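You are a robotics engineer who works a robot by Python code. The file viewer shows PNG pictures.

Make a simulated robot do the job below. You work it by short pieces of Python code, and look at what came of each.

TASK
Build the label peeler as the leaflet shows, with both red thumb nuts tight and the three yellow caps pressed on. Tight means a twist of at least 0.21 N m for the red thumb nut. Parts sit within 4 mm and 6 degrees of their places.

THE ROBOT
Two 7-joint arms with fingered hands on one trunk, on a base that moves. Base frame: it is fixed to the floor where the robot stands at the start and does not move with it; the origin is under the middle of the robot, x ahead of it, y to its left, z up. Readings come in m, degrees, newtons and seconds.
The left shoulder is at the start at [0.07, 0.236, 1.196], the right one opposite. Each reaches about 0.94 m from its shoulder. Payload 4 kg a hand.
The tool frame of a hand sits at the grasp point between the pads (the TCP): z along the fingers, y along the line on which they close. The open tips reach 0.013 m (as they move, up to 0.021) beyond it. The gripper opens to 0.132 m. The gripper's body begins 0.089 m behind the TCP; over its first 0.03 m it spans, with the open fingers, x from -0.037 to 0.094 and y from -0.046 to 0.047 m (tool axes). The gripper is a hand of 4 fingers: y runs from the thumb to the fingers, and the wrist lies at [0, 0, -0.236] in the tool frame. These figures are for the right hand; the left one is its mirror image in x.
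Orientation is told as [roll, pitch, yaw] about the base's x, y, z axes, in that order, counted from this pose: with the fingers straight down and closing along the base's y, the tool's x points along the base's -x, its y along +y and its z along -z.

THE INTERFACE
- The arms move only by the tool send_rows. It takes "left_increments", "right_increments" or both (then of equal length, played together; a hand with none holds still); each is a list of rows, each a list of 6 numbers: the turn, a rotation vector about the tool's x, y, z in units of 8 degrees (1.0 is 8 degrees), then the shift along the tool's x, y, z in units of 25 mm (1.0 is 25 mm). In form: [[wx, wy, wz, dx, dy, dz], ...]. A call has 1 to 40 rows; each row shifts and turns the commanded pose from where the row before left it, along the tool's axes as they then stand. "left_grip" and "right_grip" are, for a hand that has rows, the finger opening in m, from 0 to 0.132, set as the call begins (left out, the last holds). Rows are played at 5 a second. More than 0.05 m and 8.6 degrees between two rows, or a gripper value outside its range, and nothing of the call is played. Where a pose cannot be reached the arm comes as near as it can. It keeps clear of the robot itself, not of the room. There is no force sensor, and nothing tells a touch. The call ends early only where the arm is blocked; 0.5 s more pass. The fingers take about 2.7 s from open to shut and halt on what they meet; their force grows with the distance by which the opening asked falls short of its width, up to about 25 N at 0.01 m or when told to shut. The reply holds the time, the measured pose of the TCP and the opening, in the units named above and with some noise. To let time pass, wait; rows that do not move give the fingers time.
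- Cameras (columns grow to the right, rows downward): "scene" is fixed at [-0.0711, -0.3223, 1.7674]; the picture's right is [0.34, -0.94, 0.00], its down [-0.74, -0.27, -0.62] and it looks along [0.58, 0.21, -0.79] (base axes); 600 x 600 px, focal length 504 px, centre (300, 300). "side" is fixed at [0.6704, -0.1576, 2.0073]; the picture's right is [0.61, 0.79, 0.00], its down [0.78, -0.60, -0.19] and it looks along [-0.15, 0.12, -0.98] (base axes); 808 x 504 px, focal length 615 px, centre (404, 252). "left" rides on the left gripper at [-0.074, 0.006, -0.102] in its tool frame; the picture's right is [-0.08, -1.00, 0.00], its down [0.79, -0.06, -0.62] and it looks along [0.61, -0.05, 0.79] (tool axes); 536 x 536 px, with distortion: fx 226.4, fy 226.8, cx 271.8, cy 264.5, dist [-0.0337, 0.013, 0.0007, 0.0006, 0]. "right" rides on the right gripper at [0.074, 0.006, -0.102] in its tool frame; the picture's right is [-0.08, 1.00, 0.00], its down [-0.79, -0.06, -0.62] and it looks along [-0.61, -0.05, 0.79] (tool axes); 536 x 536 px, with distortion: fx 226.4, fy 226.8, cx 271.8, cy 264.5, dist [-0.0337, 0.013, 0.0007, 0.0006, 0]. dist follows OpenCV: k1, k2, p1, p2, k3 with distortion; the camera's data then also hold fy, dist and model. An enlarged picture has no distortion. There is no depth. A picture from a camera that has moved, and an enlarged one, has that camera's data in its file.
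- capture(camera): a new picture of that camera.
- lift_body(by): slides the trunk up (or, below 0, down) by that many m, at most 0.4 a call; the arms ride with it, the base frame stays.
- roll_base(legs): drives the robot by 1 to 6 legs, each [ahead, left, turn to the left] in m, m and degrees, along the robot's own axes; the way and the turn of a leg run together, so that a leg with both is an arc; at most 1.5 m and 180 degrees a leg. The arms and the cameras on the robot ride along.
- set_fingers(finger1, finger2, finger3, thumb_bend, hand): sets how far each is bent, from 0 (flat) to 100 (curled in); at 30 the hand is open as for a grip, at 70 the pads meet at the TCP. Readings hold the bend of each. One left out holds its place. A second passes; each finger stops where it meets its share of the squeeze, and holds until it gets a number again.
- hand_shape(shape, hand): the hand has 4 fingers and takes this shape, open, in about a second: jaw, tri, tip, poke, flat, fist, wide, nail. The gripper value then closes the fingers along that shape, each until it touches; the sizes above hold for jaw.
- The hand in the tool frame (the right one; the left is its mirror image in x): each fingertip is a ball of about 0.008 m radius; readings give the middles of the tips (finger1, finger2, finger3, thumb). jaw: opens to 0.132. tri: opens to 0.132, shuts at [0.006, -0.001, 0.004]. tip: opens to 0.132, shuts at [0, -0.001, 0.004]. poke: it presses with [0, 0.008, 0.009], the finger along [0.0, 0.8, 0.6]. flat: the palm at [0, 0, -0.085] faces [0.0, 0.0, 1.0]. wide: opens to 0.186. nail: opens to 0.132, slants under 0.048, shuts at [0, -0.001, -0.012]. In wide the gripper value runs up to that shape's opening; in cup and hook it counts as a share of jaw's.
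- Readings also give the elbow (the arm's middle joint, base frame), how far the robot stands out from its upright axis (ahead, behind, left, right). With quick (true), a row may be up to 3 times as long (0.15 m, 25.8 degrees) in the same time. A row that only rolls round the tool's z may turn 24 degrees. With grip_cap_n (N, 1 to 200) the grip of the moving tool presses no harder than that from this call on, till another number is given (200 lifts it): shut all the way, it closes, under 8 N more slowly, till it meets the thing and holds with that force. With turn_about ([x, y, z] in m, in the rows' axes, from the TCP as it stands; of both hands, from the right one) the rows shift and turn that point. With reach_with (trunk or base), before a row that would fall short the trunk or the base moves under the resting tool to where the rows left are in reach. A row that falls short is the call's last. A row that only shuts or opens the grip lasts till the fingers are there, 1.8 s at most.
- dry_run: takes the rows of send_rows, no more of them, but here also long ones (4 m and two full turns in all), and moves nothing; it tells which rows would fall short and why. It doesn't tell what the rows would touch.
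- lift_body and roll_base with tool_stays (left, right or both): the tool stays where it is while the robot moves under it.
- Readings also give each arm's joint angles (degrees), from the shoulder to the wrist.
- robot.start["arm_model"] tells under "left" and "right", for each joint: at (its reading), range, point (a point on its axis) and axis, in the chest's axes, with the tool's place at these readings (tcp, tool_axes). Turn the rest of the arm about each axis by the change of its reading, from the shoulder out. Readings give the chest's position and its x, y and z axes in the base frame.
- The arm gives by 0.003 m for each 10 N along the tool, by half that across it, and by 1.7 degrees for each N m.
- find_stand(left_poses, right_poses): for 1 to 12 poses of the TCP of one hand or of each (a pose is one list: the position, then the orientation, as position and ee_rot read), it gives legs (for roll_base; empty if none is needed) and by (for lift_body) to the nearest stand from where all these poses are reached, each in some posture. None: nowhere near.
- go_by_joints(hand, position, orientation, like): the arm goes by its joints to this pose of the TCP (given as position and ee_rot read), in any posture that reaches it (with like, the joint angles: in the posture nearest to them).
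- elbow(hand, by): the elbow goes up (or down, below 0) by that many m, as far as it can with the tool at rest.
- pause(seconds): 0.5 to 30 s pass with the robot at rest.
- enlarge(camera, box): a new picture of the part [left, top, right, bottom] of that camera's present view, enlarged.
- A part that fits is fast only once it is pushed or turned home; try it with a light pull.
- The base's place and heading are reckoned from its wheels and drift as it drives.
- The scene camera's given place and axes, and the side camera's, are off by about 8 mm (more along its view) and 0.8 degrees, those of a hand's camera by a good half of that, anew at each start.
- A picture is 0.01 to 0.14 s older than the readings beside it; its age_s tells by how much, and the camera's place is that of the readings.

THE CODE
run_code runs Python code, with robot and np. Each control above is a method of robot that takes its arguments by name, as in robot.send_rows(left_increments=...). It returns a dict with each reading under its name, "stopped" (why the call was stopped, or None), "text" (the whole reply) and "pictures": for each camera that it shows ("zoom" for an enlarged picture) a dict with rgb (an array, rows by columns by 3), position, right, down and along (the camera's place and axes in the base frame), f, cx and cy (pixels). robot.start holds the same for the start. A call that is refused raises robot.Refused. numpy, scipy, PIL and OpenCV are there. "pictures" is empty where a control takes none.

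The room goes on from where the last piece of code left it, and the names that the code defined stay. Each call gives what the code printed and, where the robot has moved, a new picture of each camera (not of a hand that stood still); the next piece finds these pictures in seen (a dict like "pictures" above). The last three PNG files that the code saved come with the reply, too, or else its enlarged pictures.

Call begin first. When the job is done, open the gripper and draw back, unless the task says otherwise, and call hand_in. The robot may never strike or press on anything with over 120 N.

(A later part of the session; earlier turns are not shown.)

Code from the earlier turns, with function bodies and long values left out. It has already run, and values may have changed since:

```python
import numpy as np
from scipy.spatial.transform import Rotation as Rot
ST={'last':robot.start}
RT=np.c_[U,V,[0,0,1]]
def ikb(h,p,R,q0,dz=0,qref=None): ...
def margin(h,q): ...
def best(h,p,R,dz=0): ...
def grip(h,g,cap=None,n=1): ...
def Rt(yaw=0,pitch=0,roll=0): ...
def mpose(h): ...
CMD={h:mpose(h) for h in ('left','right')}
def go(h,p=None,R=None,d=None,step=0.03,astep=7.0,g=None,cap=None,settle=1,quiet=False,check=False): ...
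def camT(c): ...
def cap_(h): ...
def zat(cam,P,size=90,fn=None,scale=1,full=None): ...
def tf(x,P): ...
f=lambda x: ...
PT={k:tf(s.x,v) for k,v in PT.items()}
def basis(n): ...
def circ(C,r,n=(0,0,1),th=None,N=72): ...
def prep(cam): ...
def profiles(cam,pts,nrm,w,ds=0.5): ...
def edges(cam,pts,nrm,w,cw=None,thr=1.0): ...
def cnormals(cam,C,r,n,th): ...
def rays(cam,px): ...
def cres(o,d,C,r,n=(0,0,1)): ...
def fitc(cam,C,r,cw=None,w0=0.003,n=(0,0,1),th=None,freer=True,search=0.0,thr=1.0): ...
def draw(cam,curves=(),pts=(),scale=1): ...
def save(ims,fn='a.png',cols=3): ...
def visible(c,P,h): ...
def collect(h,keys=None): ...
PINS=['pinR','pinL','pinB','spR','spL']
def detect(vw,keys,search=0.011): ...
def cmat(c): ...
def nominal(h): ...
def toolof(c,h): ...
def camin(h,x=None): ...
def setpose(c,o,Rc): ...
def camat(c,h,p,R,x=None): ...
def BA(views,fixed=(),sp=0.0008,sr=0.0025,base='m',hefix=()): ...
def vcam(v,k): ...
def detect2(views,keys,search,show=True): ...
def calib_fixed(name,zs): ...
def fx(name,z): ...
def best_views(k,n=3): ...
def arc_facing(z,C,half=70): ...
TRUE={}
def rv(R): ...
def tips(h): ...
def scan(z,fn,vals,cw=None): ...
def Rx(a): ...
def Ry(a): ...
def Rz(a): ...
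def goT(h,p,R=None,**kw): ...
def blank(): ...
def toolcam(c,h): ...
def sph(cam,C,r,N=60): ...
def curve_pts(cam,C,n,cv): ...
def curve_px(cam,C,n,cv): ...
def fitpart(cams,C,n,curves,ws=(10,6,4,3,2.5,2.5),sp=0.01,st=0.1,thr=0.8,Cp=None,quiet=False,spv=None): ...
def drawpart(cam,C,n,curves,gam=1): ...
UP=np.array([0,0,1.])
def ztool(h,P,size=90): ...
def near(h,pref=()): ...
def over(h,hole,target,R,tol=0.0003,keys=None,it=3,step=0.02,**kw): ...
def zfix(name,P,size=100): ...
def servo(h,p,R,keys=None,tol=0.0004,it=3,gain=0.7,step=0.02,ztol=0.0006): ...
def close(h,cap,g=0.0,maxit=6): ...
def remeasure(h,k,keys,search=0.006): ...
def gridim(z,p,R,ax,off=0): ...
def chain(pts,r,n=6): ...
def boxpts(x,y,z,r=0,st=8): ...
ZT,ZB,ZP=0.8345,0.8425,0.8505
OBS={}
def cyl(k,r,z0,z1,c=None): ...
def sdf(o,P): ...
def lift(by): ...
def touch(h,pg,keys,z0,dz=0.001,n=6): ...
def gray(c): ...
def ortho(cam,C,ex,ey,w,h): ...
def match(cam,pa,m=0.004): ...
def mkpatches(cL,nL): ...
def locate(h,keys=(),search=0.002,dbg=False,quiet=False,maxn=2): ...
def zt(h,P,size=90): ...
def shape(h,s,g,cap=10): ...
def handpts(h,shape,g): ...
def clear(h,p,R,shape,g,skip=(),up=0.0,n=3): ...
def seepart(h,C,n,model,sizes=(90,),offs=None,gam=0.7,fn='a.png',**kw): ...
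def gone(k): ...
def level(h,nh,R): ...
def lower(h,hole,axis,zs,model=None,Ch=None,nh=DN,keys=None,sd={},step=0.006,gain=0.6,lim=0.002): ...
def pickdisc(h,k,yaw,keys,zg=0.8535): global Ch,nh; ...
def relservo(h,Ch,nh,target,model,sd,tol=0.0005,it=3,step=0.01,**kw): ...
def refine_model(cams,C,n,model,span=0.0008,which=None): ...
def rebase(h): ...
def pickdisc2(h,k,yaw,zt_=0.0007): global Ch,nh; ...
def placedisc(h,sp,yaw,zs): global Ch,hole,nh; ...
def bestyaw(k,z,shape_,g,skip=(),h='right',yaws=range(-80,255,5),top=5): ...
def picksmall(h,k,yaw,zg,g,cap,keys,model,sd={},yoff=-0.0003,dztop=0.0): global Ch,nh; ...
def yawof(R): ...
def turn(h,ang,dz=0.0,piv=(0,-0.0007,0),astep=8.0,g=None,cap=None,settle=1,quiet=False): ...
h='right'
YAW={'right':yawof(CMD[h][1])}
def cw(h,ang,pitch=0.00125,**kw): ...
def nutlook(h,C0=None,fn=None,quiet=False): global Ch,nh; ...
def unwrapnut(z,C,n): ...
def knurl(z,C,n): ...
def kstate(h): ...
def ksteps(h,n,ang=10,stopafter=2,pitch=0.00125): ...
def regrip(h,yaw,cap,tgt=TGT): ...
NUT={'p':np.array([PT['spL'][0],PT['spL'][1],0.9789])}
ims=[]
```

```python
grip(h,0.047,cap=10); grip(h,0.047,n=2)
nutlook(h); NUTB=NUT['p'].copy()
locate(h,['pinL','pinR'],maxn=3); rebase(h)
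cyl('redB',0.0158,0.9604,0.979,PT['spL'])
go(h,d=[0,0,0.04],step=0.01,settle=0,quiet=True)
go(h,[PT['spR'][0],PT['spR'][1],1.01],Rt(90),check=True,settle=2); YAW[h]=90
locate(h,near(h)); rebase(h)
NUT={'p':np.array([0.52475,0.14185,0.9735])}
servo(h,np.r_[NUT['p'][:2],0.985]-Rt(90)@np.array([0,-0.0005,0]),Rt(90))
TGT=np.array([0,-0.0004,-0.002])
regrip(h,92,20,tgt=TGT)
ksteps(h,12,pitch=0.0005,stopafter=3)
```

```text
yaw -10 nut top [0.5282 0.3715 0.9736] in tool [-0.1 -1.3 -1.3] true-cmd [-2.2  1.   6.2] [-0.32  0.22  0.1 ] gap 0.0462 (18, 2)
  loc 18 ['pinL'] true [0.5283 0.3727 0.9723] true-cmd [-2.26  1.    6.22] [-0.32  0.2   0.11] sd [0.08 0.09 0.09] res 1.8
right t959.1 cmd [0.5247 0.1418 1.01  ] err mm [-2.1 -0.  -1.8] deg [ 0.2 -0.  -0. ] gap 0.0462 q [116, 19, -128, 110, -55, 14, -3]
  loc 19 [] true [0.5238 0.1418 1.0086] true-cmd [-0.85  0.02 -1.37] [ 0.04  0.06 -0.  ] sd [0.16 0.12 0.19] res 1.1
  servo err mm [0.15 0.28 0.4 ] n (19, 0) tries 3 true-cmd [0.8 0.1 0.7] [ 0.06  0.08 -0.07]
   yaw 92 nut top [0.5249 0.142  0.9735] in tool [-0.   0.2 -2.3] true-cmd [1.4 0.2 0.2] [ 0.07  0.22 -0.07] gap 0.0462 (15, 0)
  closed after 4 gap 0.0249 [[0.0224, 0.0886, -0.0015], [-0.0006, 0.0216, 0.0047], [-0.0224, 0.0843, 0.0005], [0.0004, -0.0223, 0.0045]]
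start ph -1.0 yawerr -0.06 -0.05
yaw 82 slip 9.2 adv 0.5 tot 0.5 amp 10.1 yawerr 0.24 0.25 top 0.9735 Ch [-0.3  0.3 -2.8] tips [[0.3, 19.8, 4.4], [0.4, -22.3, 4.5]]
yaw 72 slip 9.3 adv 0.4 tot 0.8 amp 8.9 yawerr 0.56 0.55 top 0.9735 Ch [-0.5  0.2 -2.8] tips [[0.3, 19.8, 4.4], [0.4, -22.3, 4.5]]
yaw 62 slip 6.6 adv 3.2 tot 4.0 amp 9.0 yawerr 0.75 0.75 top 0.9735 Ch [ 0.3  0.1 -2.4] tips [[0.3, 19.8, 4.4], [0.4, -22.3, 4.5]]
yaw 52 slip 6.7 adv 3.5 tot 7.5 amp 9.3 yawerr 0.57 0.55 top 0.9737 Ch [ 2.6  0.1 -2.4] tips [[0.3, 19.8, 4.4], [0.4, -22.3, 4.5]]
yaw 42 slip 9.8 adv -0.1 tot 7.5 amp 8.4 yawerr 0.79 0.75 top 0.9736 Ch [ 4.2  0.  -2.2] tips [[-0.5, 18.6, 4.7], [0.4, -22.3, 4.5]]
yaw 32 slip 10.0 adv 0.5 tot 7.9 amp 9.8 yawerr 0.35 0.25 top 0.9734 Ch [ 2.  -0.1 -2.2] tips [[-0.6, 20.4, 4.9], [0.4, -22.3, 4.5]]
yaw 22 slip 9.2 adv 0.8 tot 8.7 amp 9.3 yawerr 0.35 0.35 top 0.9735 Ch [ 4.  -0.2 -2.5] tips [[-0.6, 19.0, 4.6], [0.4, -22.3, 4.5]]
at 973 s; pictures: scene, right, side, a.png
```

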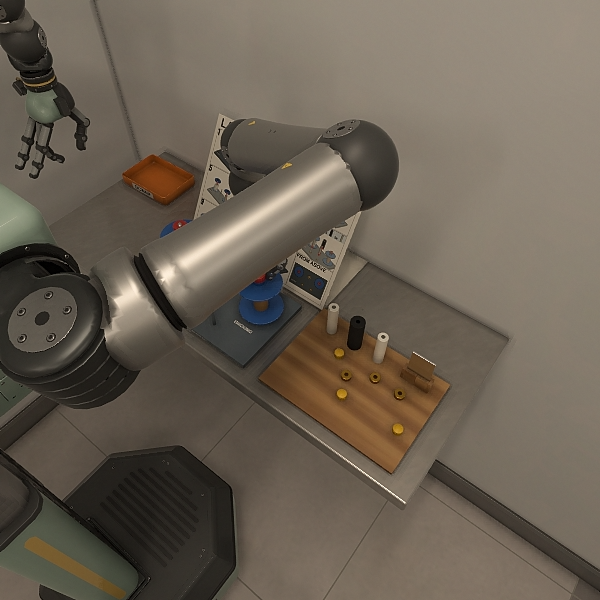

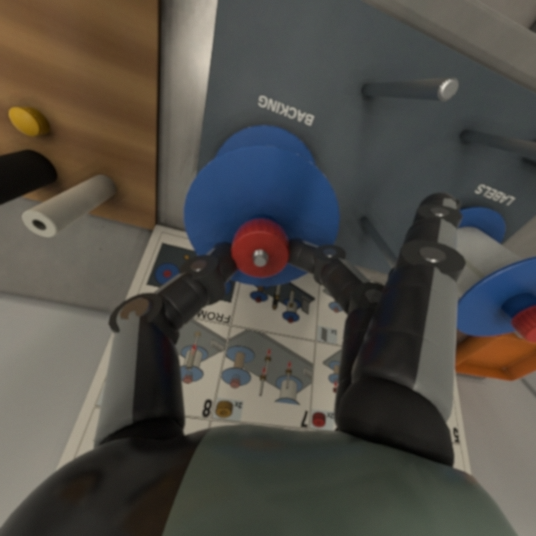

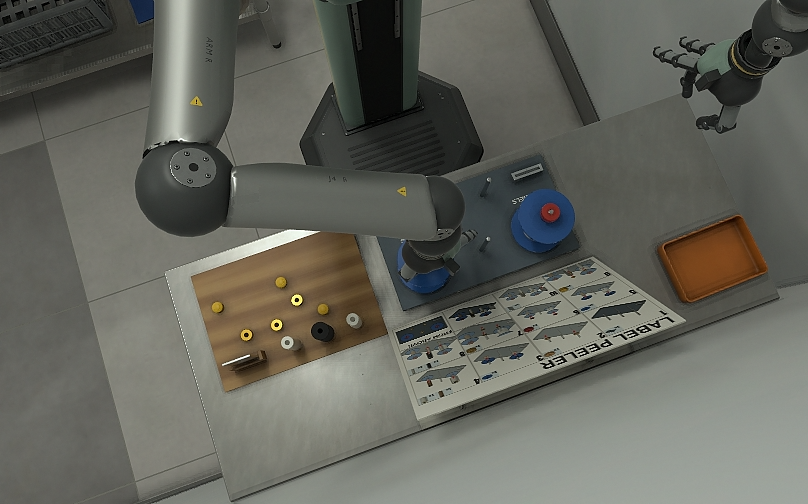

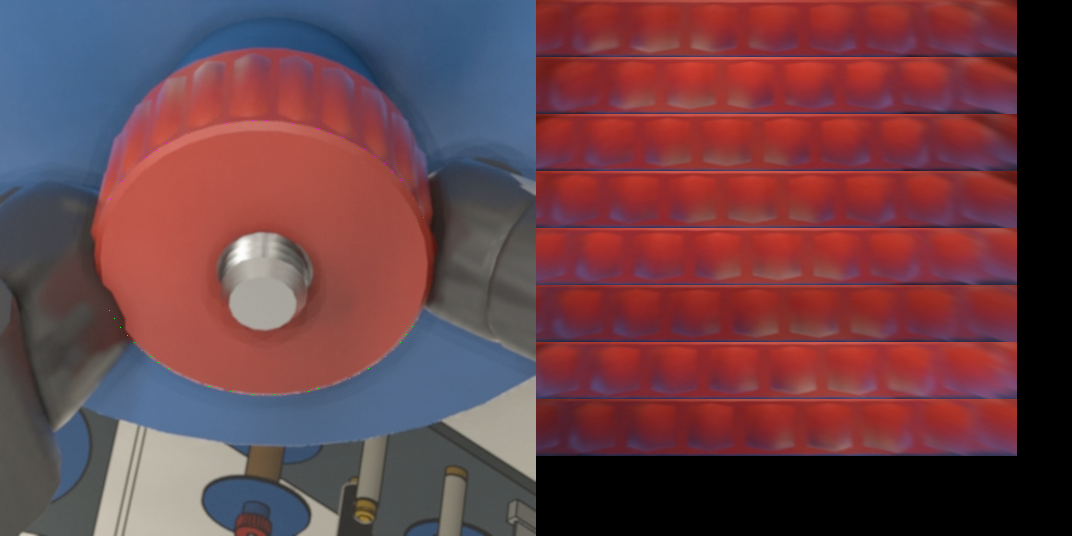

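```python
grip(h,0.047,cap=10); grip(h,0.047,n=2)
nutlook(h); locate(h,near(h),maxn=3); rebase(h)
go(h,d=[0,0,0.05],step=0.01,settle=1)
print({k:(o[0],)+tuple(np.round(x,4).tolist() if hasattr(x,'__len__') else round(x,4) for x in o[1:]) for k,o in OBS.items()})
for k in ['brA','brB','brC']: bestyaw(k,ZB-0.001,'nail',0.034)
for k in PINS: bestyaw(k,0.876,'nail',0.034,top=8)
```

```text
yaw 22 nut top [0.5249 0.1418 0.9735] in tool [ 1.4 -0.4 -2.7] true-cmd [ 1.9  0.2 -0.1] [ 0.36  0.03 -0.03] gap 0.0474 (17, 2)
  loc 17 ['pinR', 'whA'] true [0.526  0.1427 0.9708] true-cmd [ 1.89  0.25 -0.14] [ 0.36  0.03 -0.03] sd [0.04 0.06 0.05] res 1.1
right t976.8 cmd [0.526  0.1427 1.0208] err mm [-0.6 -0.8  0.2] deg [-0.1 -0.  -0. ] gap 0.0474 q [110, 23, -116, 109, -67, 11, 61]
{'pinR': ('c', [0.4306, 0.1982], 0.004, 0.8505, 0.955), 'pinL': ('c', [0.4321, 0.2981], 0.004, 0.8505, 0.955), 'pinB': ('c', [0.5314, 0.2566], 0.004, 0.8505, 0.955), 'spL': ('c', [0.5282, 0.3716], 0.005, 0.8505, 0.9785), 'spR': ('c', [0.5247, 0.1418], 0.005, 0.8505, 0.9785), 'brA': ('c', [0.4994, -0.1036], 0.011, 0.8425, 0.8525), 'brB': ('c', [0.5303, -0.154], 0.011, 0.8425, 0.8525), 'brC': ('c', [0.5282, -0.2126], 0.011, 0.8425, 0.8525), 'capA': ('c', [0.5334, -0.0627], 0.0105, 0.8425, 0.856), 'capB': ('c', [0.4572, -0.1206], 0.0105, 0.8425, 0.856), 'capC': ('c', [0.4602, -0.2474], 0.0105, 0.8425, 0.856), 'whA': ('c', [0.5774, -0.0138], 0.011, 0.8425, 0.9265), 'whB': ('c', [0.5756, -0.1337], 0.011, 0.8425, 0.9265), 'blk': ('c', [0.5765, -0.0738], 0.016, 0.8425, 0.9265), 'corkR': ('c', [0.5247, 0.1418], 0.02, 0.8505, 0.8595), 'slot': ('b', [0.415, 0.361, 0.8505], [0.432, 0.426, 0.871]), 'peel': ('b', [0.571, -0.249, 0.8425], [0.577, -0.198, 0.938]), 'holder': ('b', [0.561, -0.258, 0.8425], [0.587, -0.189,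 0.875]), 'tray': ('b', [0.64, 0.55, 0.8345], [0.78, 0.74, 0.87]), 'corkL': ('c', [0.5282, 0.3716], 0.02, 0.8505, 0.8595), 'plate': ('b', [0.389, 0.075, 0.8345], [0.593, 0.439, 0.8505]), 'board': ('b', [0.385, -0.285, 0.8345], [0.615, 0.04, 0.8425]), 'dR': ('c', [0.5247, 0.1418], 0.012, 0.8505, 0.8775), 'dRf': ('c', [0.5247, 0.1418], 0.05, 0.8505, 0.8625), 'dL': ('c', [0.5282, 0.3716], 0.012, 0.8505, 0.8775), 'dLf': ('c', [0.5282, 0.3716], 0.05, 0.8505, 0.8625), 'coreR': ('c', [0.5247, 0.1418], 0.016, 0.8505, 0.9426), 'rollL': ('c', [0.5282, 0.3716], 0.029, 0.8505, 0.9426), 'prop': ('b', [0.61, 0.03, 0.8345], [0.82, 0.46, 0.86]), 'wall': ('b', [0.81, -1.0, 0.0], [0.9, 1.0, 2.0]), 'uR': ('c', [0.5247, 0.1418], 0.012, 0.94, 0.9606), 'uRf': ('c', [0.5247, 0.1418], 0.05, 0.9426, 0.9456), 'uL': ('c', [0.5282, 0.3716], 0.012, 0.94, 0.9606), 'uLf': ('c', [0.5282, 0.3716], 0.05, 0.9426, 0.9456), 'redA': ('c', [0.5247, 0.1418], 0.0158, 0.9604, 0.979), 'redB': ('c', [0.5282, 0.3716], 0.0158, 0.9604, 0.979)}
brA nail [(-5, [('capA', 10.6), ('brB', 12.7)]), (0, [('brB', 8.8), ('capA', 14.3)]), (-10, [('capA', 7.0), ('brB', 16.7)]), (5, [('brB', 5.0), ('blk', 16.6)]), (195, [('brB', 4.0), ('holder', 4.2)])]
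brB nail [(175, [('whB', 0.8), ('brC', 0.9)]), (170, [('whB', 0.2), ('brC', 1.3)]), (65, [('whB', -0.0), ('holder', 0.1)]), (165, [('whB', -0.0), ('capC', 2.3)]), (145, [('peel', -0.5), ('whB', -0.0)])]
brC nail [(10, [('brA', -3.1), ('peel', -2.7)]), (165, [('brB', -4.0), ('peel', -2.3)]), (-5, [('whB', -4.2), ('brA', -4.0)]), (190, [('brB', -4.4), ('peel', -2.8)]), (160, [('peel', -4.5), ('brB', -1.2)])]
pinR nail [(120, [('uRf', 22.2), ('plate', 27.0)]), (125, [('redA', 21.7), ('uRf', 23.7)]), (115, [('uRf', 21.1), ('plate', 27.0)]), (110, [('uRf', 20.3), ('plate', 27.0)]), (105, [('uRf', 18.5), ('plate', 27.0)]), (130, [('redA', 14.1), ('plate', 21.7)]), (-35, [('pinB', 13.7), ('pinL', 18.6)]), (100, [('uRf', 13.4), ('plate', 27.0)])]
pinL nail [(60, [('plate', 27.0), ('uLf', 32.1)]), (65, [('plate', 27.0), ('uLf', 30.3)]), (70, [('plate', 27.0), ('pinR', 28.1)]), (55, [('plate', 24.0), ('uLf', 32.2)]), (75, [('pinR', 22.6), ('plate', 27.0)]), (50, [('plate', 21.1), ('slot', 28.6)]), (45, [('plate', 19.3), ('slot', 22.4)]), (80, [('pinR', 18.8), ('uLf', 26.8)])]
pinB nail [(120, [('uRf', 12.6), ('pinR', 14.0)]), (65, [('pinL', 6.7), ('plate', 19.0)]), (-50, [('leaflet', 6.3), ('uLf', 6.7)]), (70, [('pinL', 6.0), ('redA', 14.5)]), (125, [('pinR', 6.0), ('uRf', 6.7)]), (115, [('pinR', 5.7), ('uRf', 17.7)]), (230, [('leaflet', 5.1), ('uRf', 8.8)]), (90, [('redA', 4.1), ('pinL', 6.0)])]
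spR nail [(-80, [('redA', -18.0), ('uRf', -11.9)]), (-75, [('redA', -18.0), ('uRf', -11.9)]), (-70, [('redA', -18.0), ('uRf', -11.9)]), (-65, [('redA', -18.0), ('uRf', -11.9)]), (-60, [('redA', -18.0), ('uRf', -11.9)]), (-55, [('redA', -18.0), ('uRf', -11.9)]), (-50, [('redA', -18.0), ('uRf', -11.9)]), (-45, [('redA', -18.0), ('uRf', -11.9)])]
spL nail [(-80, [('redB', -18.0), ('rollL', -12.5)]), (-75, [('redB', -18.0), ('rollL', -12.5)]), (-70, [('redB', -18.0), ('rollL', -12.5)]), (-65, [('redB', -18.0), ('rollL', -12.5)]), (-60, [('redB', -18.0), ('rollL', -12.5)]), (-55, [('redB', -18.0), ('rollL', -12.5)]), (-50, [('redB', -18.0), ('rollL', -12.5)]), (-45, [('redB', -18.0), ('rollL', -12.5)])]
at 977 s; pictures: scene, right, side, 3296_zoom.png, 3297_zoom.png, 3298_zoom.png
```

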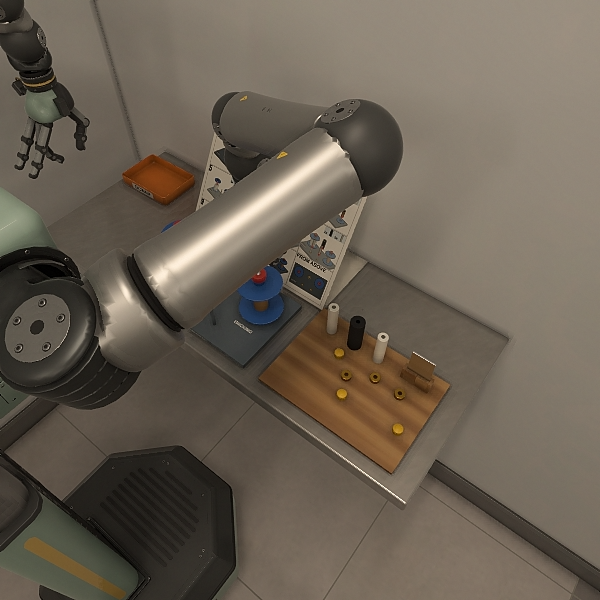

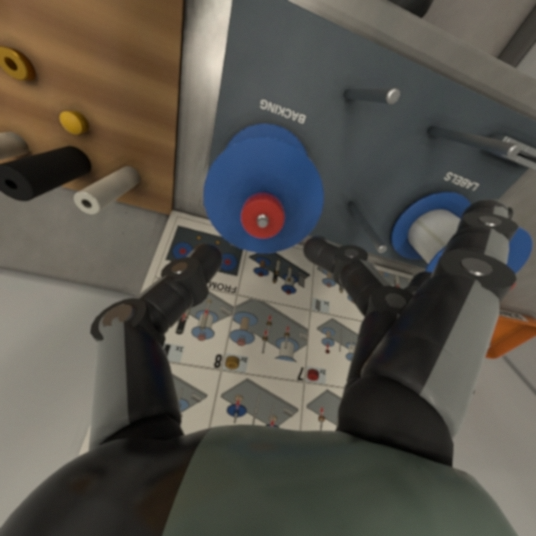

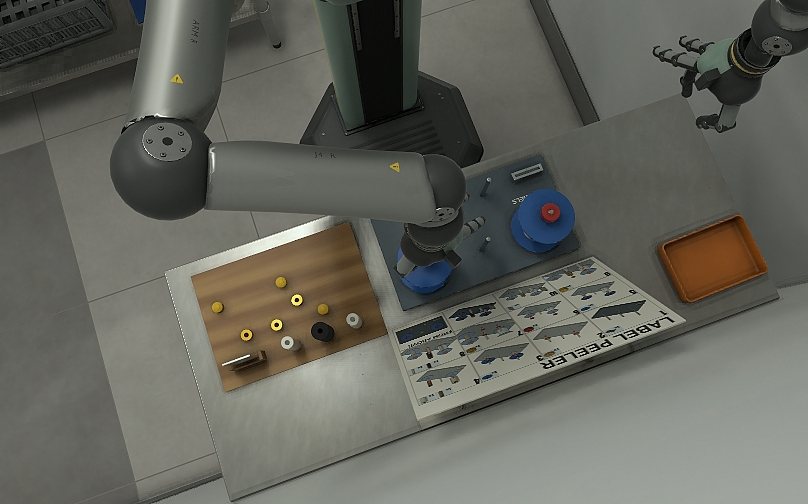

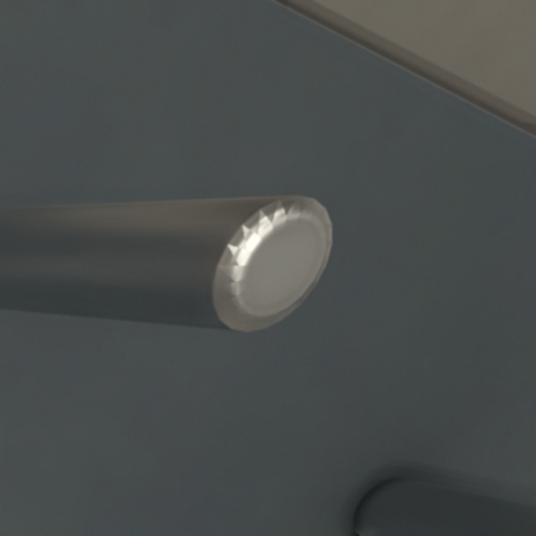

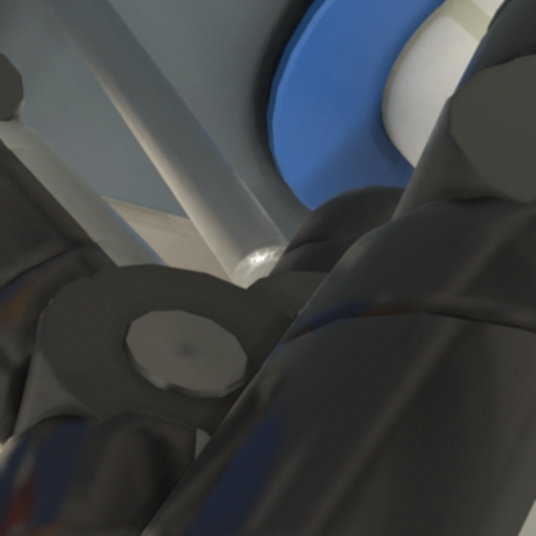

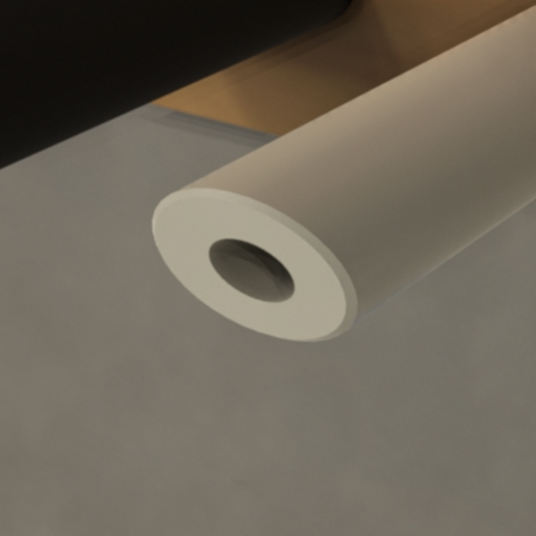

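```python
Y=range(-80,255,2)
bestyaw('brB',ZB-0.001,'nail',0.032,skip=('brA',),yaws=Y,top=8)
bestyaw('brC',ZB-0.001,'nail',0.032,skip=('brA','brB'),yaws=Y,top=8)
bestyaw('brC',ZB-0.001,'nail',0.032,skip=('brA',),yaws=Y,top=4)
print(np.round(RT,4))
blank()
```

```text
brB nail [(176, [('whB', 1.0), ('brC', 1.1)]), (174, [('whB', 0.6), ('brC', 1.2)]), (172, [('whB', 0.4), ('brC', 1.4)]), (170, [('whB', 0.2), ('brC', 1.7)]), (168, [('whB', 0.1), ('brC', 2.1)]), (66, [('whB', -0.0), ('holder', 1.1)]), (68, [('whB', -0.0), ('capB', 0.8)]), (164, [('whB', 0.0), ('capC', 0.7)])]
brC nail [(180, [('peel', 2.8), ('holder', 15.7)]), (0, [('peel', 2.5), ('whB', 2.9)]), (178, [('peel', 2.4), ('holder', 17.3)]), (176, [('peel', 1.7), ('holder', 19.0)]), (2, [('peel', 1.6), ('whB', 5.6)]), (182, [('peel', 1.6), ('holder', 14.2)]), (174, [('peel', 1.1), ('holder', 20.2)]), (4, [('peel', 0.5), ('whB', 8.3)])]
brC nail [(2, [('brB', 1.2), ('peel', 1.6)]), (0, [('brB', 1.1), ('peel', 2.5)]), (4, [('peel', 0.5), ('brB', 1.4)]), (-2, [('whB', 0.1), ('brB', 1.1)])]
[[ 0.9519  0.3065  0.    ]
 [-0.3065  0.9519  0.    ]
 [ 0.      0.      1.    ]]
at 977 s; pictures: z.png
```

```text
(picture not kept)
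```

```python
def best2(k,z,shape_,g,skip=(),yaws=range(-80,255,5),pitches=(-10,-6,0,6,10),top=6,h='right',xy=None):
    out=[]
    for pt in pitches:
        for y in yaws:
            R=Rt(y,pt); c=np.r_[PT[k][:2] if xy is None else xy,z]; off=R@np.array([0,0,-0.005 if shape_=='nail' else 0.005]); p=c-off*[1,1,0]
            out.append((clear(h,p,R,shape_,g,skip=(k,'board')+tuple(skip),up=0.06,n=2),y,pt))
    out.sort(key=lambda t:-t[0][0][1]); print(k,shape_,[(y,pt,c) for c,y,pt in out[:top]])
best2('brB',ZB-0.001,'nail',0.032,skip=('brA',))
best2('brC',ZB-0.001,'nail',0.032,skip=('brA','brB'))
best2('brC',ZB-0.001,'nail',0.032,skip=('brA',))
go(h,[0.50,-0.1036,1.0],Rt(-5),check=True)
shape(h,'nail',0.034,cap=10); print(tips(h), ST['last']['right_finger_gap'])
go(h,[0.4994,-0.1036,0.885],Rt(-5),check=True,settle=2,step=0.02)
locate(h,['brB','blk','whB','whA','brC'],maxn=4); rebase(h)
z=zt(h,PT['brA'],70)
save([draw(z,[circ(PT['brA'],0.0045),circ(PT['brA']-[0,0,0.0008],0.011),circ(PT['brA']-[0,0,0.009],0.011)]),z['rgb']])
```

```text
brB nail [(145, 10, [('blk', 4.2), ('whB', 4.3)]), (145, 6, [('whB', 2.4), ('blk', 4.4)]), (170, 10, [('brC', 2.2), ('capC', 9.8)]), (170, 6, [('brC', 2.0), ('whB', 6.7)]), (165, 6, [('capC', 1.8), ('brC', 3.5)]), (165, 10, [('capC', 1.6), ('brC', 4.0)])]
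brC nail [(5, -10, [('peel', 11.2), ('whB', 13.3)]), (10, -10, [('capB', 10.6), ('peel', 11.1)]), (160, 10, [('peel', 9.5), ('capC', 13.5)]), (165, 10, [('peel', 9.5), ('holder', 16.9)]), (170, 10, [('peel', 9.5), ('holder', 19.5)]), (175, 10, [('peel', 9.5), ('holder', 21.8)])]
brC nail [(10, -10, [('brB', 3.6), ('capB', 10.6)]), (200, 10, [('brB', 3.4), ('peel', 5.2)]), (10, -6, [('brB', 3.2), ('peel', 7.2)]), (15, -6, [('capB', 2.7), ('peel', 4.6)]), (15, -10, [('capB', 2.5), ('brB', 5.9)]), (5, -10, [('brB', 2.0), ('peel', 11.2)])]
right t979.7 cmd [ 0.5    -0.1036  1.    ] err mm [ 1.6 -1.1  0.6] deg [ 0.1 -0.   0.2] gap 0.0474 q [115, 59, -127, 114, -70, 5, 56]
[[ 0.0225  0.1007 -0.0109]
 [ 0.0002  0.0247 -0.0108]
 [-0.0239  0.1024 -0.0121]
 [-0.0001 -0.0265 -0.012 ]] 0.0347
right t986.3 cmd [ 0.4994 -0.1036  0.885 ] err mm [ 0.  -1.5  1.4] deg [ 0.1 -0.   0.2] gap 0.0347 q [94, 57, -123, 106, -61, -6, 51]
  loc 0 ['blk', 'whB'] true [ 0.4993 -0.1041  0.8869] true-cmd [-0.14 -0.48  1.89] [ 0.12 -0.09  0.32] sd [0.13 0.07 0.09] res 0.1
at 986 s; pictures: scene, right, side, a.png
```

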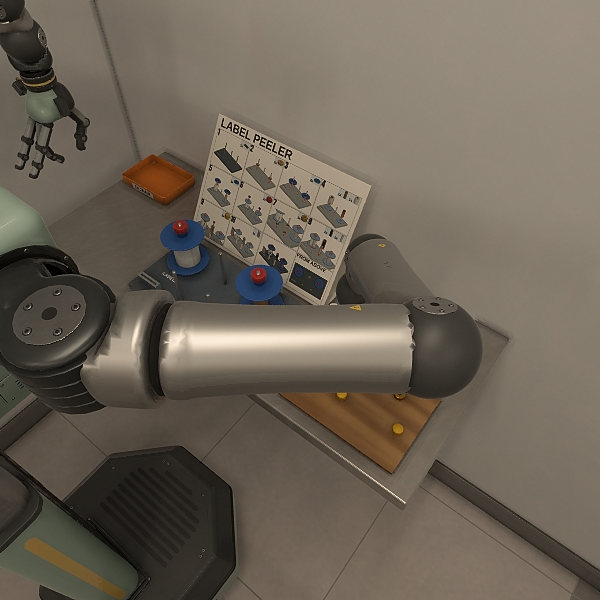

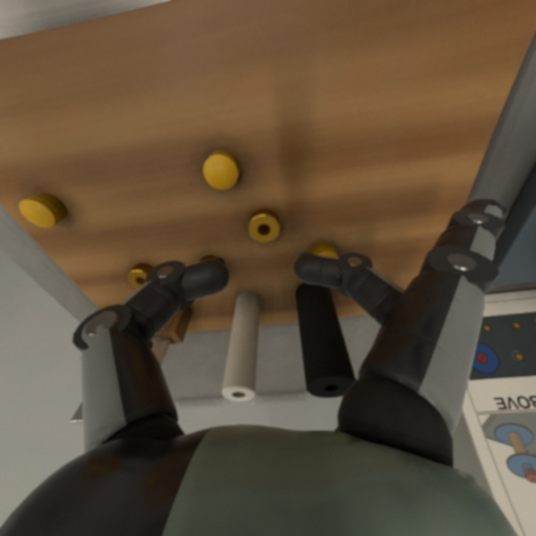

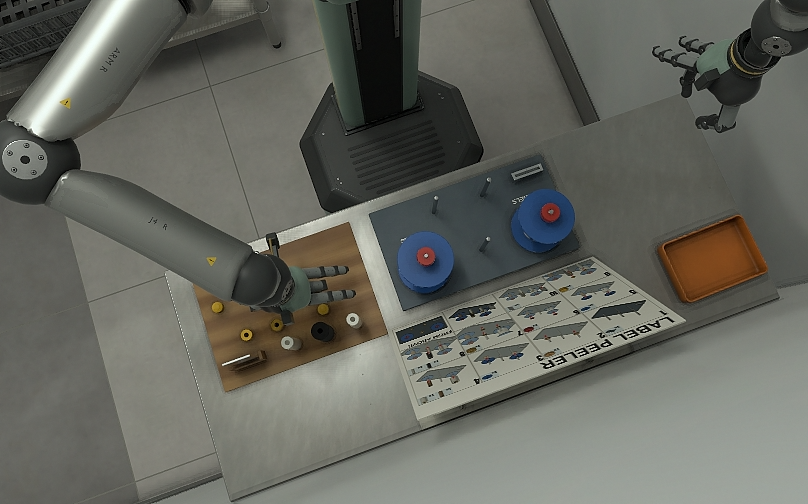

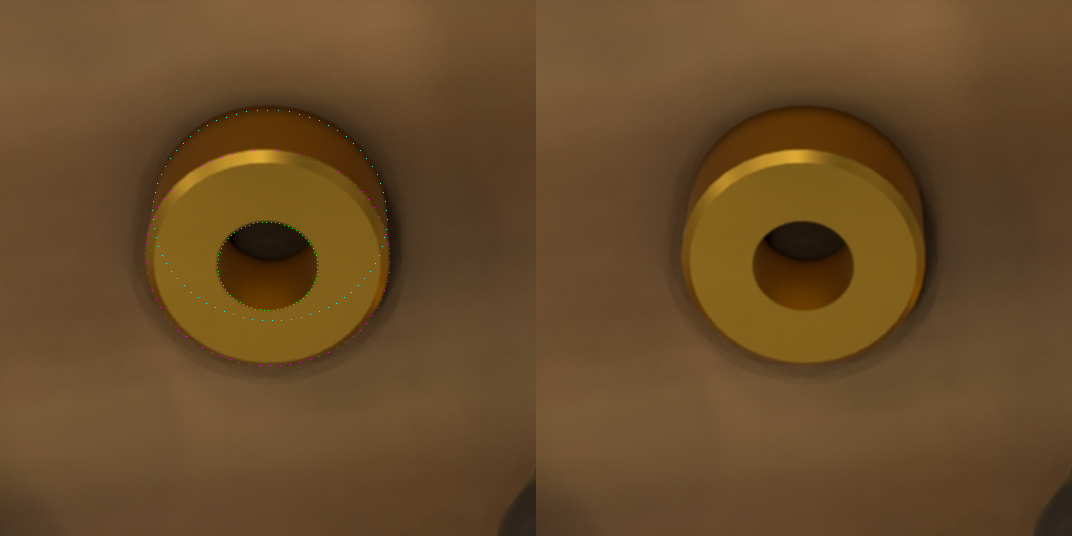

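```python
M_SP=[('c',0.0045,0,0,356,None),('c',0.011,-0.0008,-60,60,[-0.4,-0.6,0]),('c',0.011,-0.0008,115,245,[-0.4,-0.6,0.3]),('c',0.011,-0.0097,-55,55,None)]
refine_model([z],PT['brA'],UP,M_SP); refine_model([z],PT['brA'],UP,M_SP,which='zzzz')
p,R=TRUE[h]
SS=dict(sizes=(70,),spv=[0.01,0.01,0.01],st=0.03)
Ch,nh=seepart(h,R.T@(PT['brA']-p),R.T@UP,M_SP,fn=None,**SS); print('exp',np.round(R.T@(PT['brA']-p)*1e3,2),np.round(R.T@UP,4)); ims=[ST['ims'][0]]
Rg=Rt(-5)@Rot.from_rotvec([np.radians(-0.7),0,0]).as_matrix()
off=Rg@np.array([0,-0.0009,0])
goT(h,np.r_[(PT['brA']-off)[:2],0.858],Rg,settle=2,step=0.01); p,R=locate(h,['brA','blk','whB'],maxn=4)
z=zt(h,PT['brA'],70); refine_model([z],PT['brA'],UP,M_SP)
Ch,nh=seepart(h,R.T@(PT['brA']-p),R.T@UP,M_SP,fn=None,**SS); print('exp',np.round(R.T@(PT['brA']-p)*1e3,2),np.round(R.T@UP,4)); ims+=[ST['ims'][0]]
save(ims)
```

```text
curve 0 ('c', 0.0045, 0) delta mm [0.05]
  curve 1 ('c', 0.011, -0.0008) delta mm [0.04]
  curve 2 ('c', 0.011, -0.0008) delta mm [-0.37]
  curve 3 ('c', 0.011, -0.0097) delta mm [0.13]
  curve 0 ('c', 0.0045, 0) delta mm [-0.07]
  curve 1 ('c', 0.011, -0.0008) delta mm [-0.1]
  curve 2 ('c', 0.011, -0.0008) delta mm [-0.63]
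  curve 3 ('c', 0.011, -0.0097) delta mm [-0.33]
  part C [ 0.4   0.39 33.54] n [-0.0062  0.0001 -1.    ] inl [1.0, 1.0, 0.03, 1.0] rms 0.46 sd [0.09 0.02 0.18] [0.2  0.33]
exp [-0.07  0.36 34.34] [-0.0014  0.0023 -1.    ]
right t987.7 cmd [ 0.4995 -0.1027  0.858 ] err mm [-0.6  0.4 -0.3] deg [-0.2 -0.2 -0.2] gap 0.0347 q [90, 56, -122, 104, -59, -7, 50]
  loc 0 ['brA'] true [ 0.4989 -0.1024  0.8574] true-cmd [-0.56  0.36 -0.64] [-0.4  -0.05 -0.2 ] sd [0.59 0.16 0.85] res 0.0
  curve 0 ('c', 0.0045, 0) delta mm [0.05]
  curve 1 ('c', 0.011, -0.0008) delta mm [-0.03]
  curve 2 ('c', 0.011, -0.0008) delta mm [-0.16]
  curve 3 ('c', 0.011, -0.0097) delta mm [0.09]
  part C [-0.43 -1.17  4.6 ] n [-0.0142  0.0022 -0.9999] inl [0.7, 1.0, 0.62, 1.0] rms 0.68 sd [0.09 0.02 0.13] [0.14 0.25]
exp [-0.59 -1.24  4.81] [-0.0015  0.0054 -1.    ]
at 988 s; pictures: scene, right, side, a.png
```

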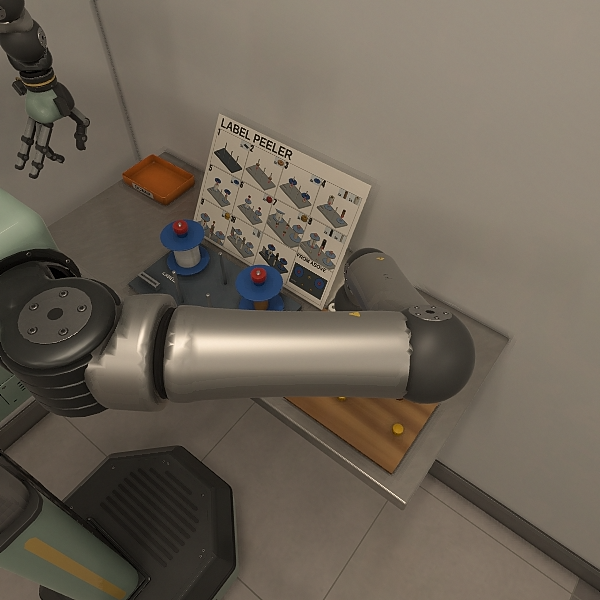

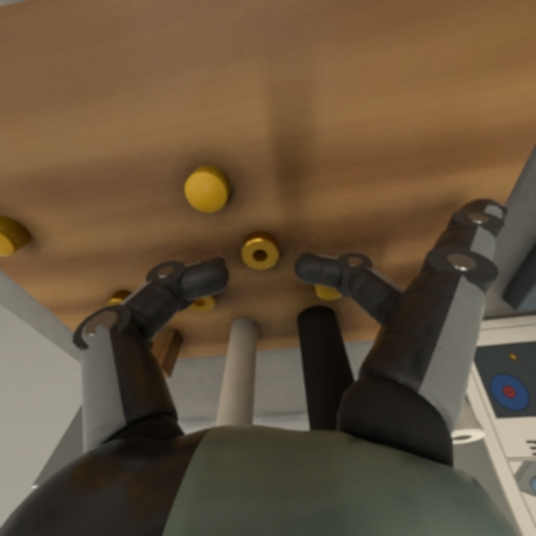

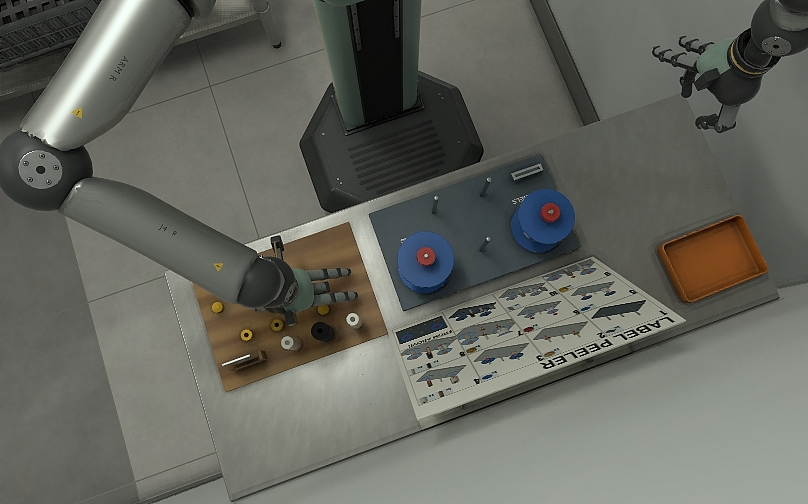

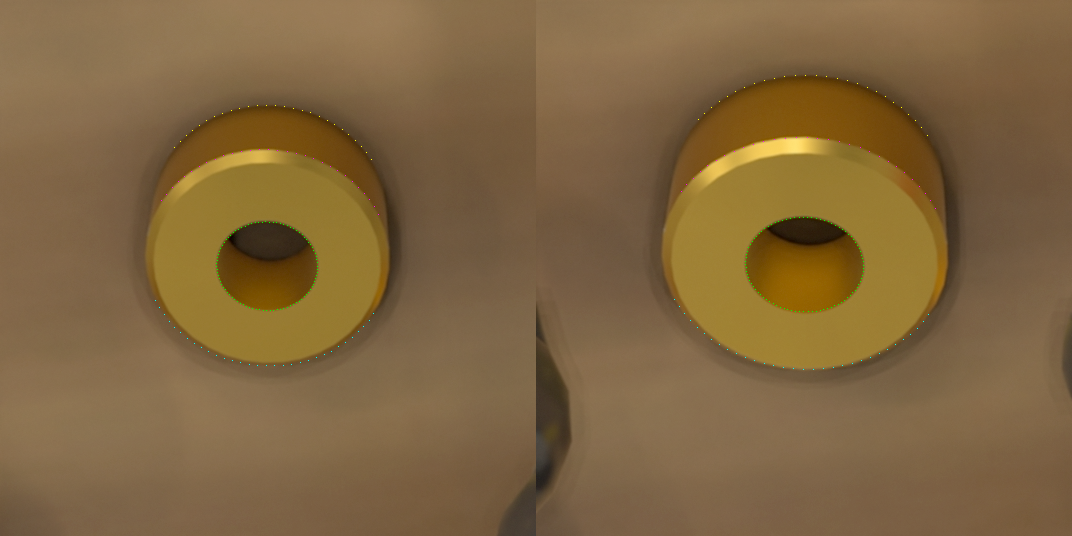

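```python
M_SP=[('c',0.00455,0,0,356,None),('c',0.011,-0.0008,-60,60,[-0.4,-0.6,0]),('c',0.0102,0,115,245,[-0.4,-0.6,0.3]),('c',0.011,-0.00995,-55,55,None)]
Ch,nh=seepart(h,Ch,nh,M_SP,fn=None,**SS)
def nailpick(h,k,model,sd,Htop,cap=5,y0=-0.0009,lift_=0.024):
    """part top Htop above the surface; hand already above it, Ch/nh current"""
    global Ch,nh
    ims=[]; n0=CMD[h][1].T@UP; sdq=dict(sd); sdq['st']=0.003
    mid=np.array([0,y0,-0.006])      # where the part's axis should pass
    def tgt(gap): # part top when the nails are `gap` over the surface
        s=(np.array([0,0,-0.001])-mid)@n0   # surface point on the axis, touching
        return mid+n0*(s+Htop-gap)
    for gap in (0.003,0.0):
        t=tgt(gap)
        for i in range(3):
            e=Ch-t
            if i and np.linalg.norm(e-n0*(e@n0))<0.0005 and abs(e@n0)<0.0006: break
            go(h,d=CMD[h][1]@e*(1 if i==0 else 0.6),step=0.005,settle=2,quiet=True)
            Ch,nh=seepart(h,Ch-e*(1 if i==0 else 0.6),n0,model,ws=(16,10,6,4,3,2.5),fn=None,**sdq)
        print(' gap',gap,'target',np.round(t*1e3,1),'mpose-cmd',np.round((mpose(h)[0]-CMD[h][0])*1e3,1),tips(h)[[1,3]].tolist())
    ims.append(ST['ims'][0]); C0=Ch
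    close(h,cap); gone(k)
    Ch,nh=seepart(h,Ch,n0,model,ws=(22,14,8,4,3,2.5),fn=None,**sd); ims.append(ST['ims'][0])
    go(h,d=[0,0,lift_],step=0.008,settle=2,quiet=True)
    Ch,nh=seepart(h,Ch,nh,model,ws=(22,14,8,4,3,2.5),fn=None,**sd); ims.append(ST['ims'][0]); save(ims); print(tips(h).tolist())
    assert abs(Ch[2]-C0[2])<0.003
nailpick(h,'brA',M_SP,SS,0.010)
```

```text
part C [-0.67 -1.22  4.88] n [-0.0016  0.0055 -1.    ] inl [1.0, 1.0, 1.0, 1.0] rms 0.19 sd [0.07 0.02 0.1 ] [0.13 0.19]
  part C [ 0.29 -1.49 -8.33] n [-0.0011  0.009  -1.    ] inl [1.0, 0.97, 1.0, 1.0] rms 0.27 sd [0.06 0.02 0.08] [0.1  0.13]
  part C [-0.34 -0.26 -8.02] n [-0.0012  0.0093 -1.    ] inl [1.0, 1.0, 1.0, 0.96] rms 0.25 sd [0.06 0.02 0.08] [0.1  0.13]
  part C [ 0.17 -1.41 -8.8 ] n [-0.0009  0.0096 -1.    ] inl [1.0, 0.97, 1.0, 0.96] rms 0.27 sd [0.06 0.02 0.08] [0.1  0.12]
 gap 0.003 target [ 0.  -0.9 -8. ] mpose-cmd [-0.9  0.5 -2.6] [[0.0002, 0.0247, -0.0108], [-0.0001, -0.0265, -0.012]]
  part C [  1.02  -0.05 -10.81] n [-0.0009  0.0092 -1.    ] inl [1.0, 1.0, 1.0, 0.96] rms 0.25 sd [0.06 0.01 0.08] [0.1  0.12]
  part C [ -0.33  -1.27 -10.23] n [-0.001   0.0094 -1.    ] inl [1.0, 1.0, 1.0, 0.96] rms 0.26 sd [0.06 0.02 0.08] [0.1  0.12]
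  part C [ -0.23  -1.15 -10.45] n [-0.0006  0.0093 -1.    ] inl [1.0, 1.0, 1.0, 0.96] rms 0.25 sd [0.06 0.02 0.08] [0.1  0.12]
 gap 0.0 target [  0.   -0.8 -11. ] mpose-cmd [ 0.3  0.4 -0.3] [[0.0002, 0.0247, -0.0108], [-0.0001, -0.0265, -0.012]]
  closed after 4 gap 0.0172 [[0.0228, 0.091, -0.0026], [0.0007, 0.0148, -0.0105], [-0.0232, 0.091, -0.0041], [-0.0004, -0.0197, -0.0129]]
  part C [ -0.15  -1.67 -10.63] n [-0.0062 -0.0231 -0.9997] inl [1.0, 0.8, 0.84, 1.0] rms 0.26 sd [0.06 0.02 0.08] [0.12 0.18]
  part C [ -0.21  -1.68 -10.55] n [-0.0032 -0.0222 -0.9997] inl [1.0, 0.57, 0.84, 1.0] rms 0.23 sd [0.06 0.02 0.08] [0.12 0.2 ]
[[0.0225, 0.0879, -0.0014], [0.0007, 0.0148, -0.0105], [-0.0235, 0.0863, 0.0007], [-0.0004, -0.0197, -0.0129]]
at 997 s; pictures: scene, right, side, a.png
```

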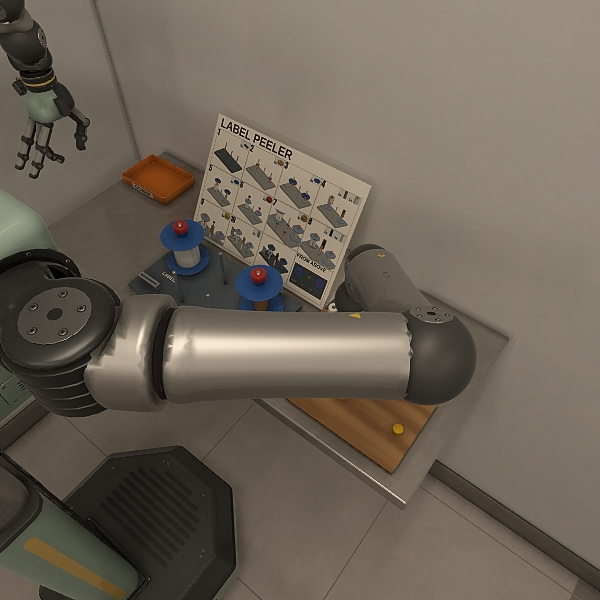

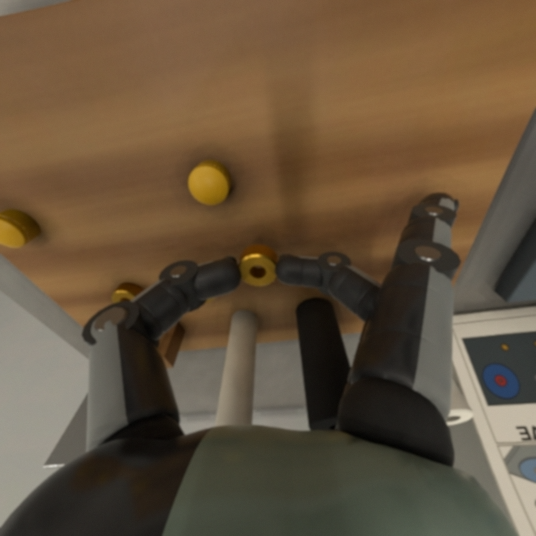

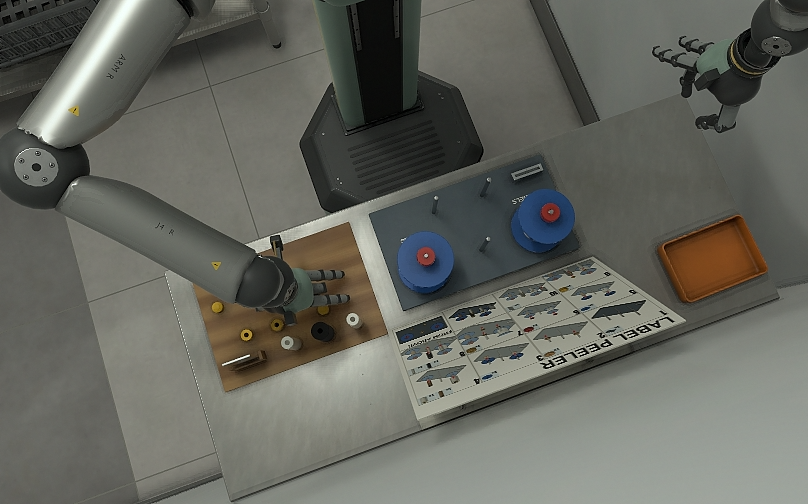

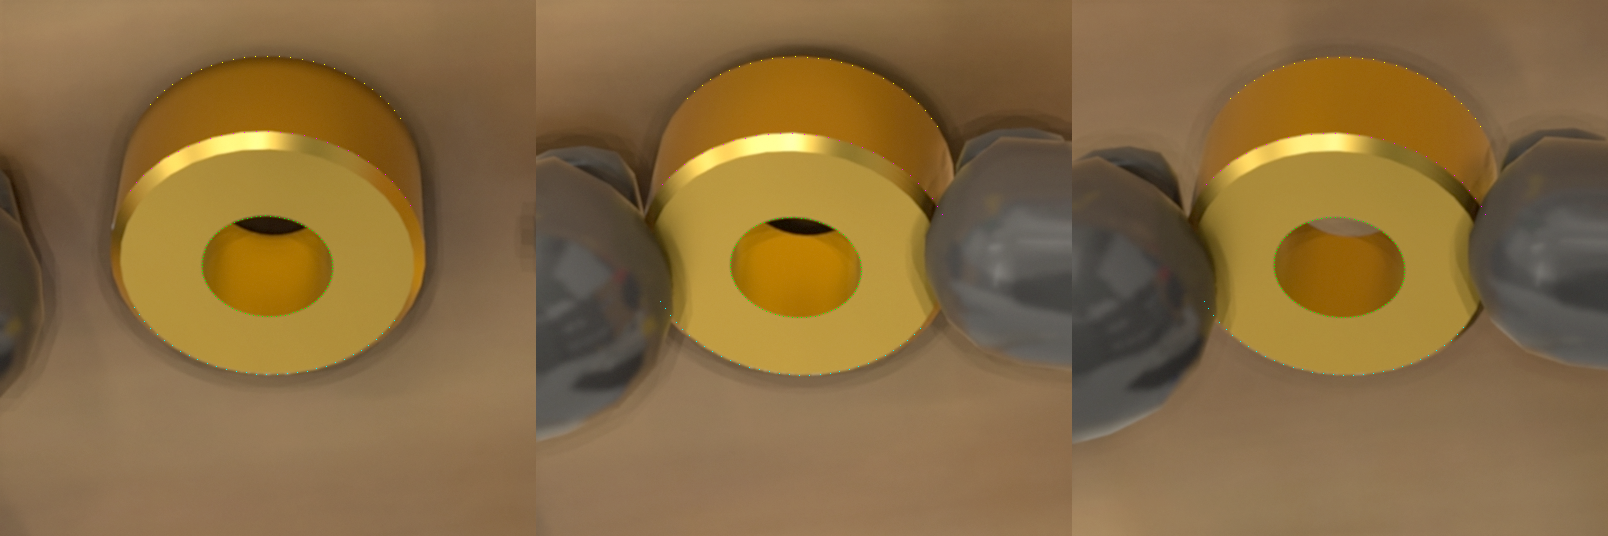

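```python
def carry_to(h,pin,yaw,z=1.02,pitch=0):
    go(h,d=[0,0,0.04],step=0.012,settle=0,quiet=True)
    p=CMD[h][0]; go(h,[p[0],p[1],z],step=0.02,settle=0,quiet=True)
    go(h,[PT[pin][0],PT[pin][1],z],Rt(yaw,pitch),check=True,step=0.02,settle=2)
    locate(h,near(h),maxn=3); rebase(h)
carry_to(h,'pinB',120)
Ch,nh=seepart(h,Ch,nh,M_SP,ws=(14,8,4,3,2.5),**SS)
Rp=level(h,nh,Rt(120)); hole=Ch-nh*0.010
over(h,hole,np.r_[PT['pinB'][:2],0.975],Rp,keys=['pinL','pinR'],it=1)
over(h,hole,np.r_[PT['pinB'][:2],0.959],Rp,keys=['pinL','pinR'],it=4,step=0.008)
Ch,nh=seepart(h,Ch,nh,M_SP,ws=(14,8,4,3,2.5),**SS); print(TRUE[h][1]@nh)
```

```text
right t1004.9 cmd [0.5314 0.2566 1.02  ] err mm [ 0.9  0.1 -2.1] deg [-0.2 -0.1 -0.2] gap 0.0 q [108, 5, -115, 96, -65, 16, -30]
  loc 21 ['pinB', 'pinR'] true [0.5327 0.2564 1.0174] true-cmd [ 1.22 -0.22 -2.64] [-0.25 -0.1  -0.3 ] sd [0.1  0.07 0.08] res 1.4
  part C [  0.11  -1.88 -10.62] n [ 0.0027 -0.0278 -0.9996] inl [0.28, 0.1, 0.06, 0.22] rms 0.64 sd [0.17 0.04 0.22] [0.34 0.49]
  over: err mm [-1.44  0.66 -0.34] n (15, 0) true-cmd [-1.4  0.7 -0.3] [-0.16  0.43  0.28]
  over: err mm [ 1.05 -0.86  0.21] n (14, 1) true-cmd [-0.4 -0.2 -0.1] [-0.2   0.27  0.24]
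  over: err mm [-0.07 -0.11  0.23] n (14, 1) true-cmd [-0.5 -0.3  0.1] [-0.19  0.34  0.23]
  part C [  0.62  -1.85 -11.93] n [ 0.0506 -0.0294 -0.9983] inl [0.25, 0.07, 0.09, 0.11] rms 0.76 sd [0.18 0.04 0.23] [0.37 0.55]
[ 0.0314 -0.0372  0.9988]
at 1008 s; pictures: scene, right, side, a.png
```

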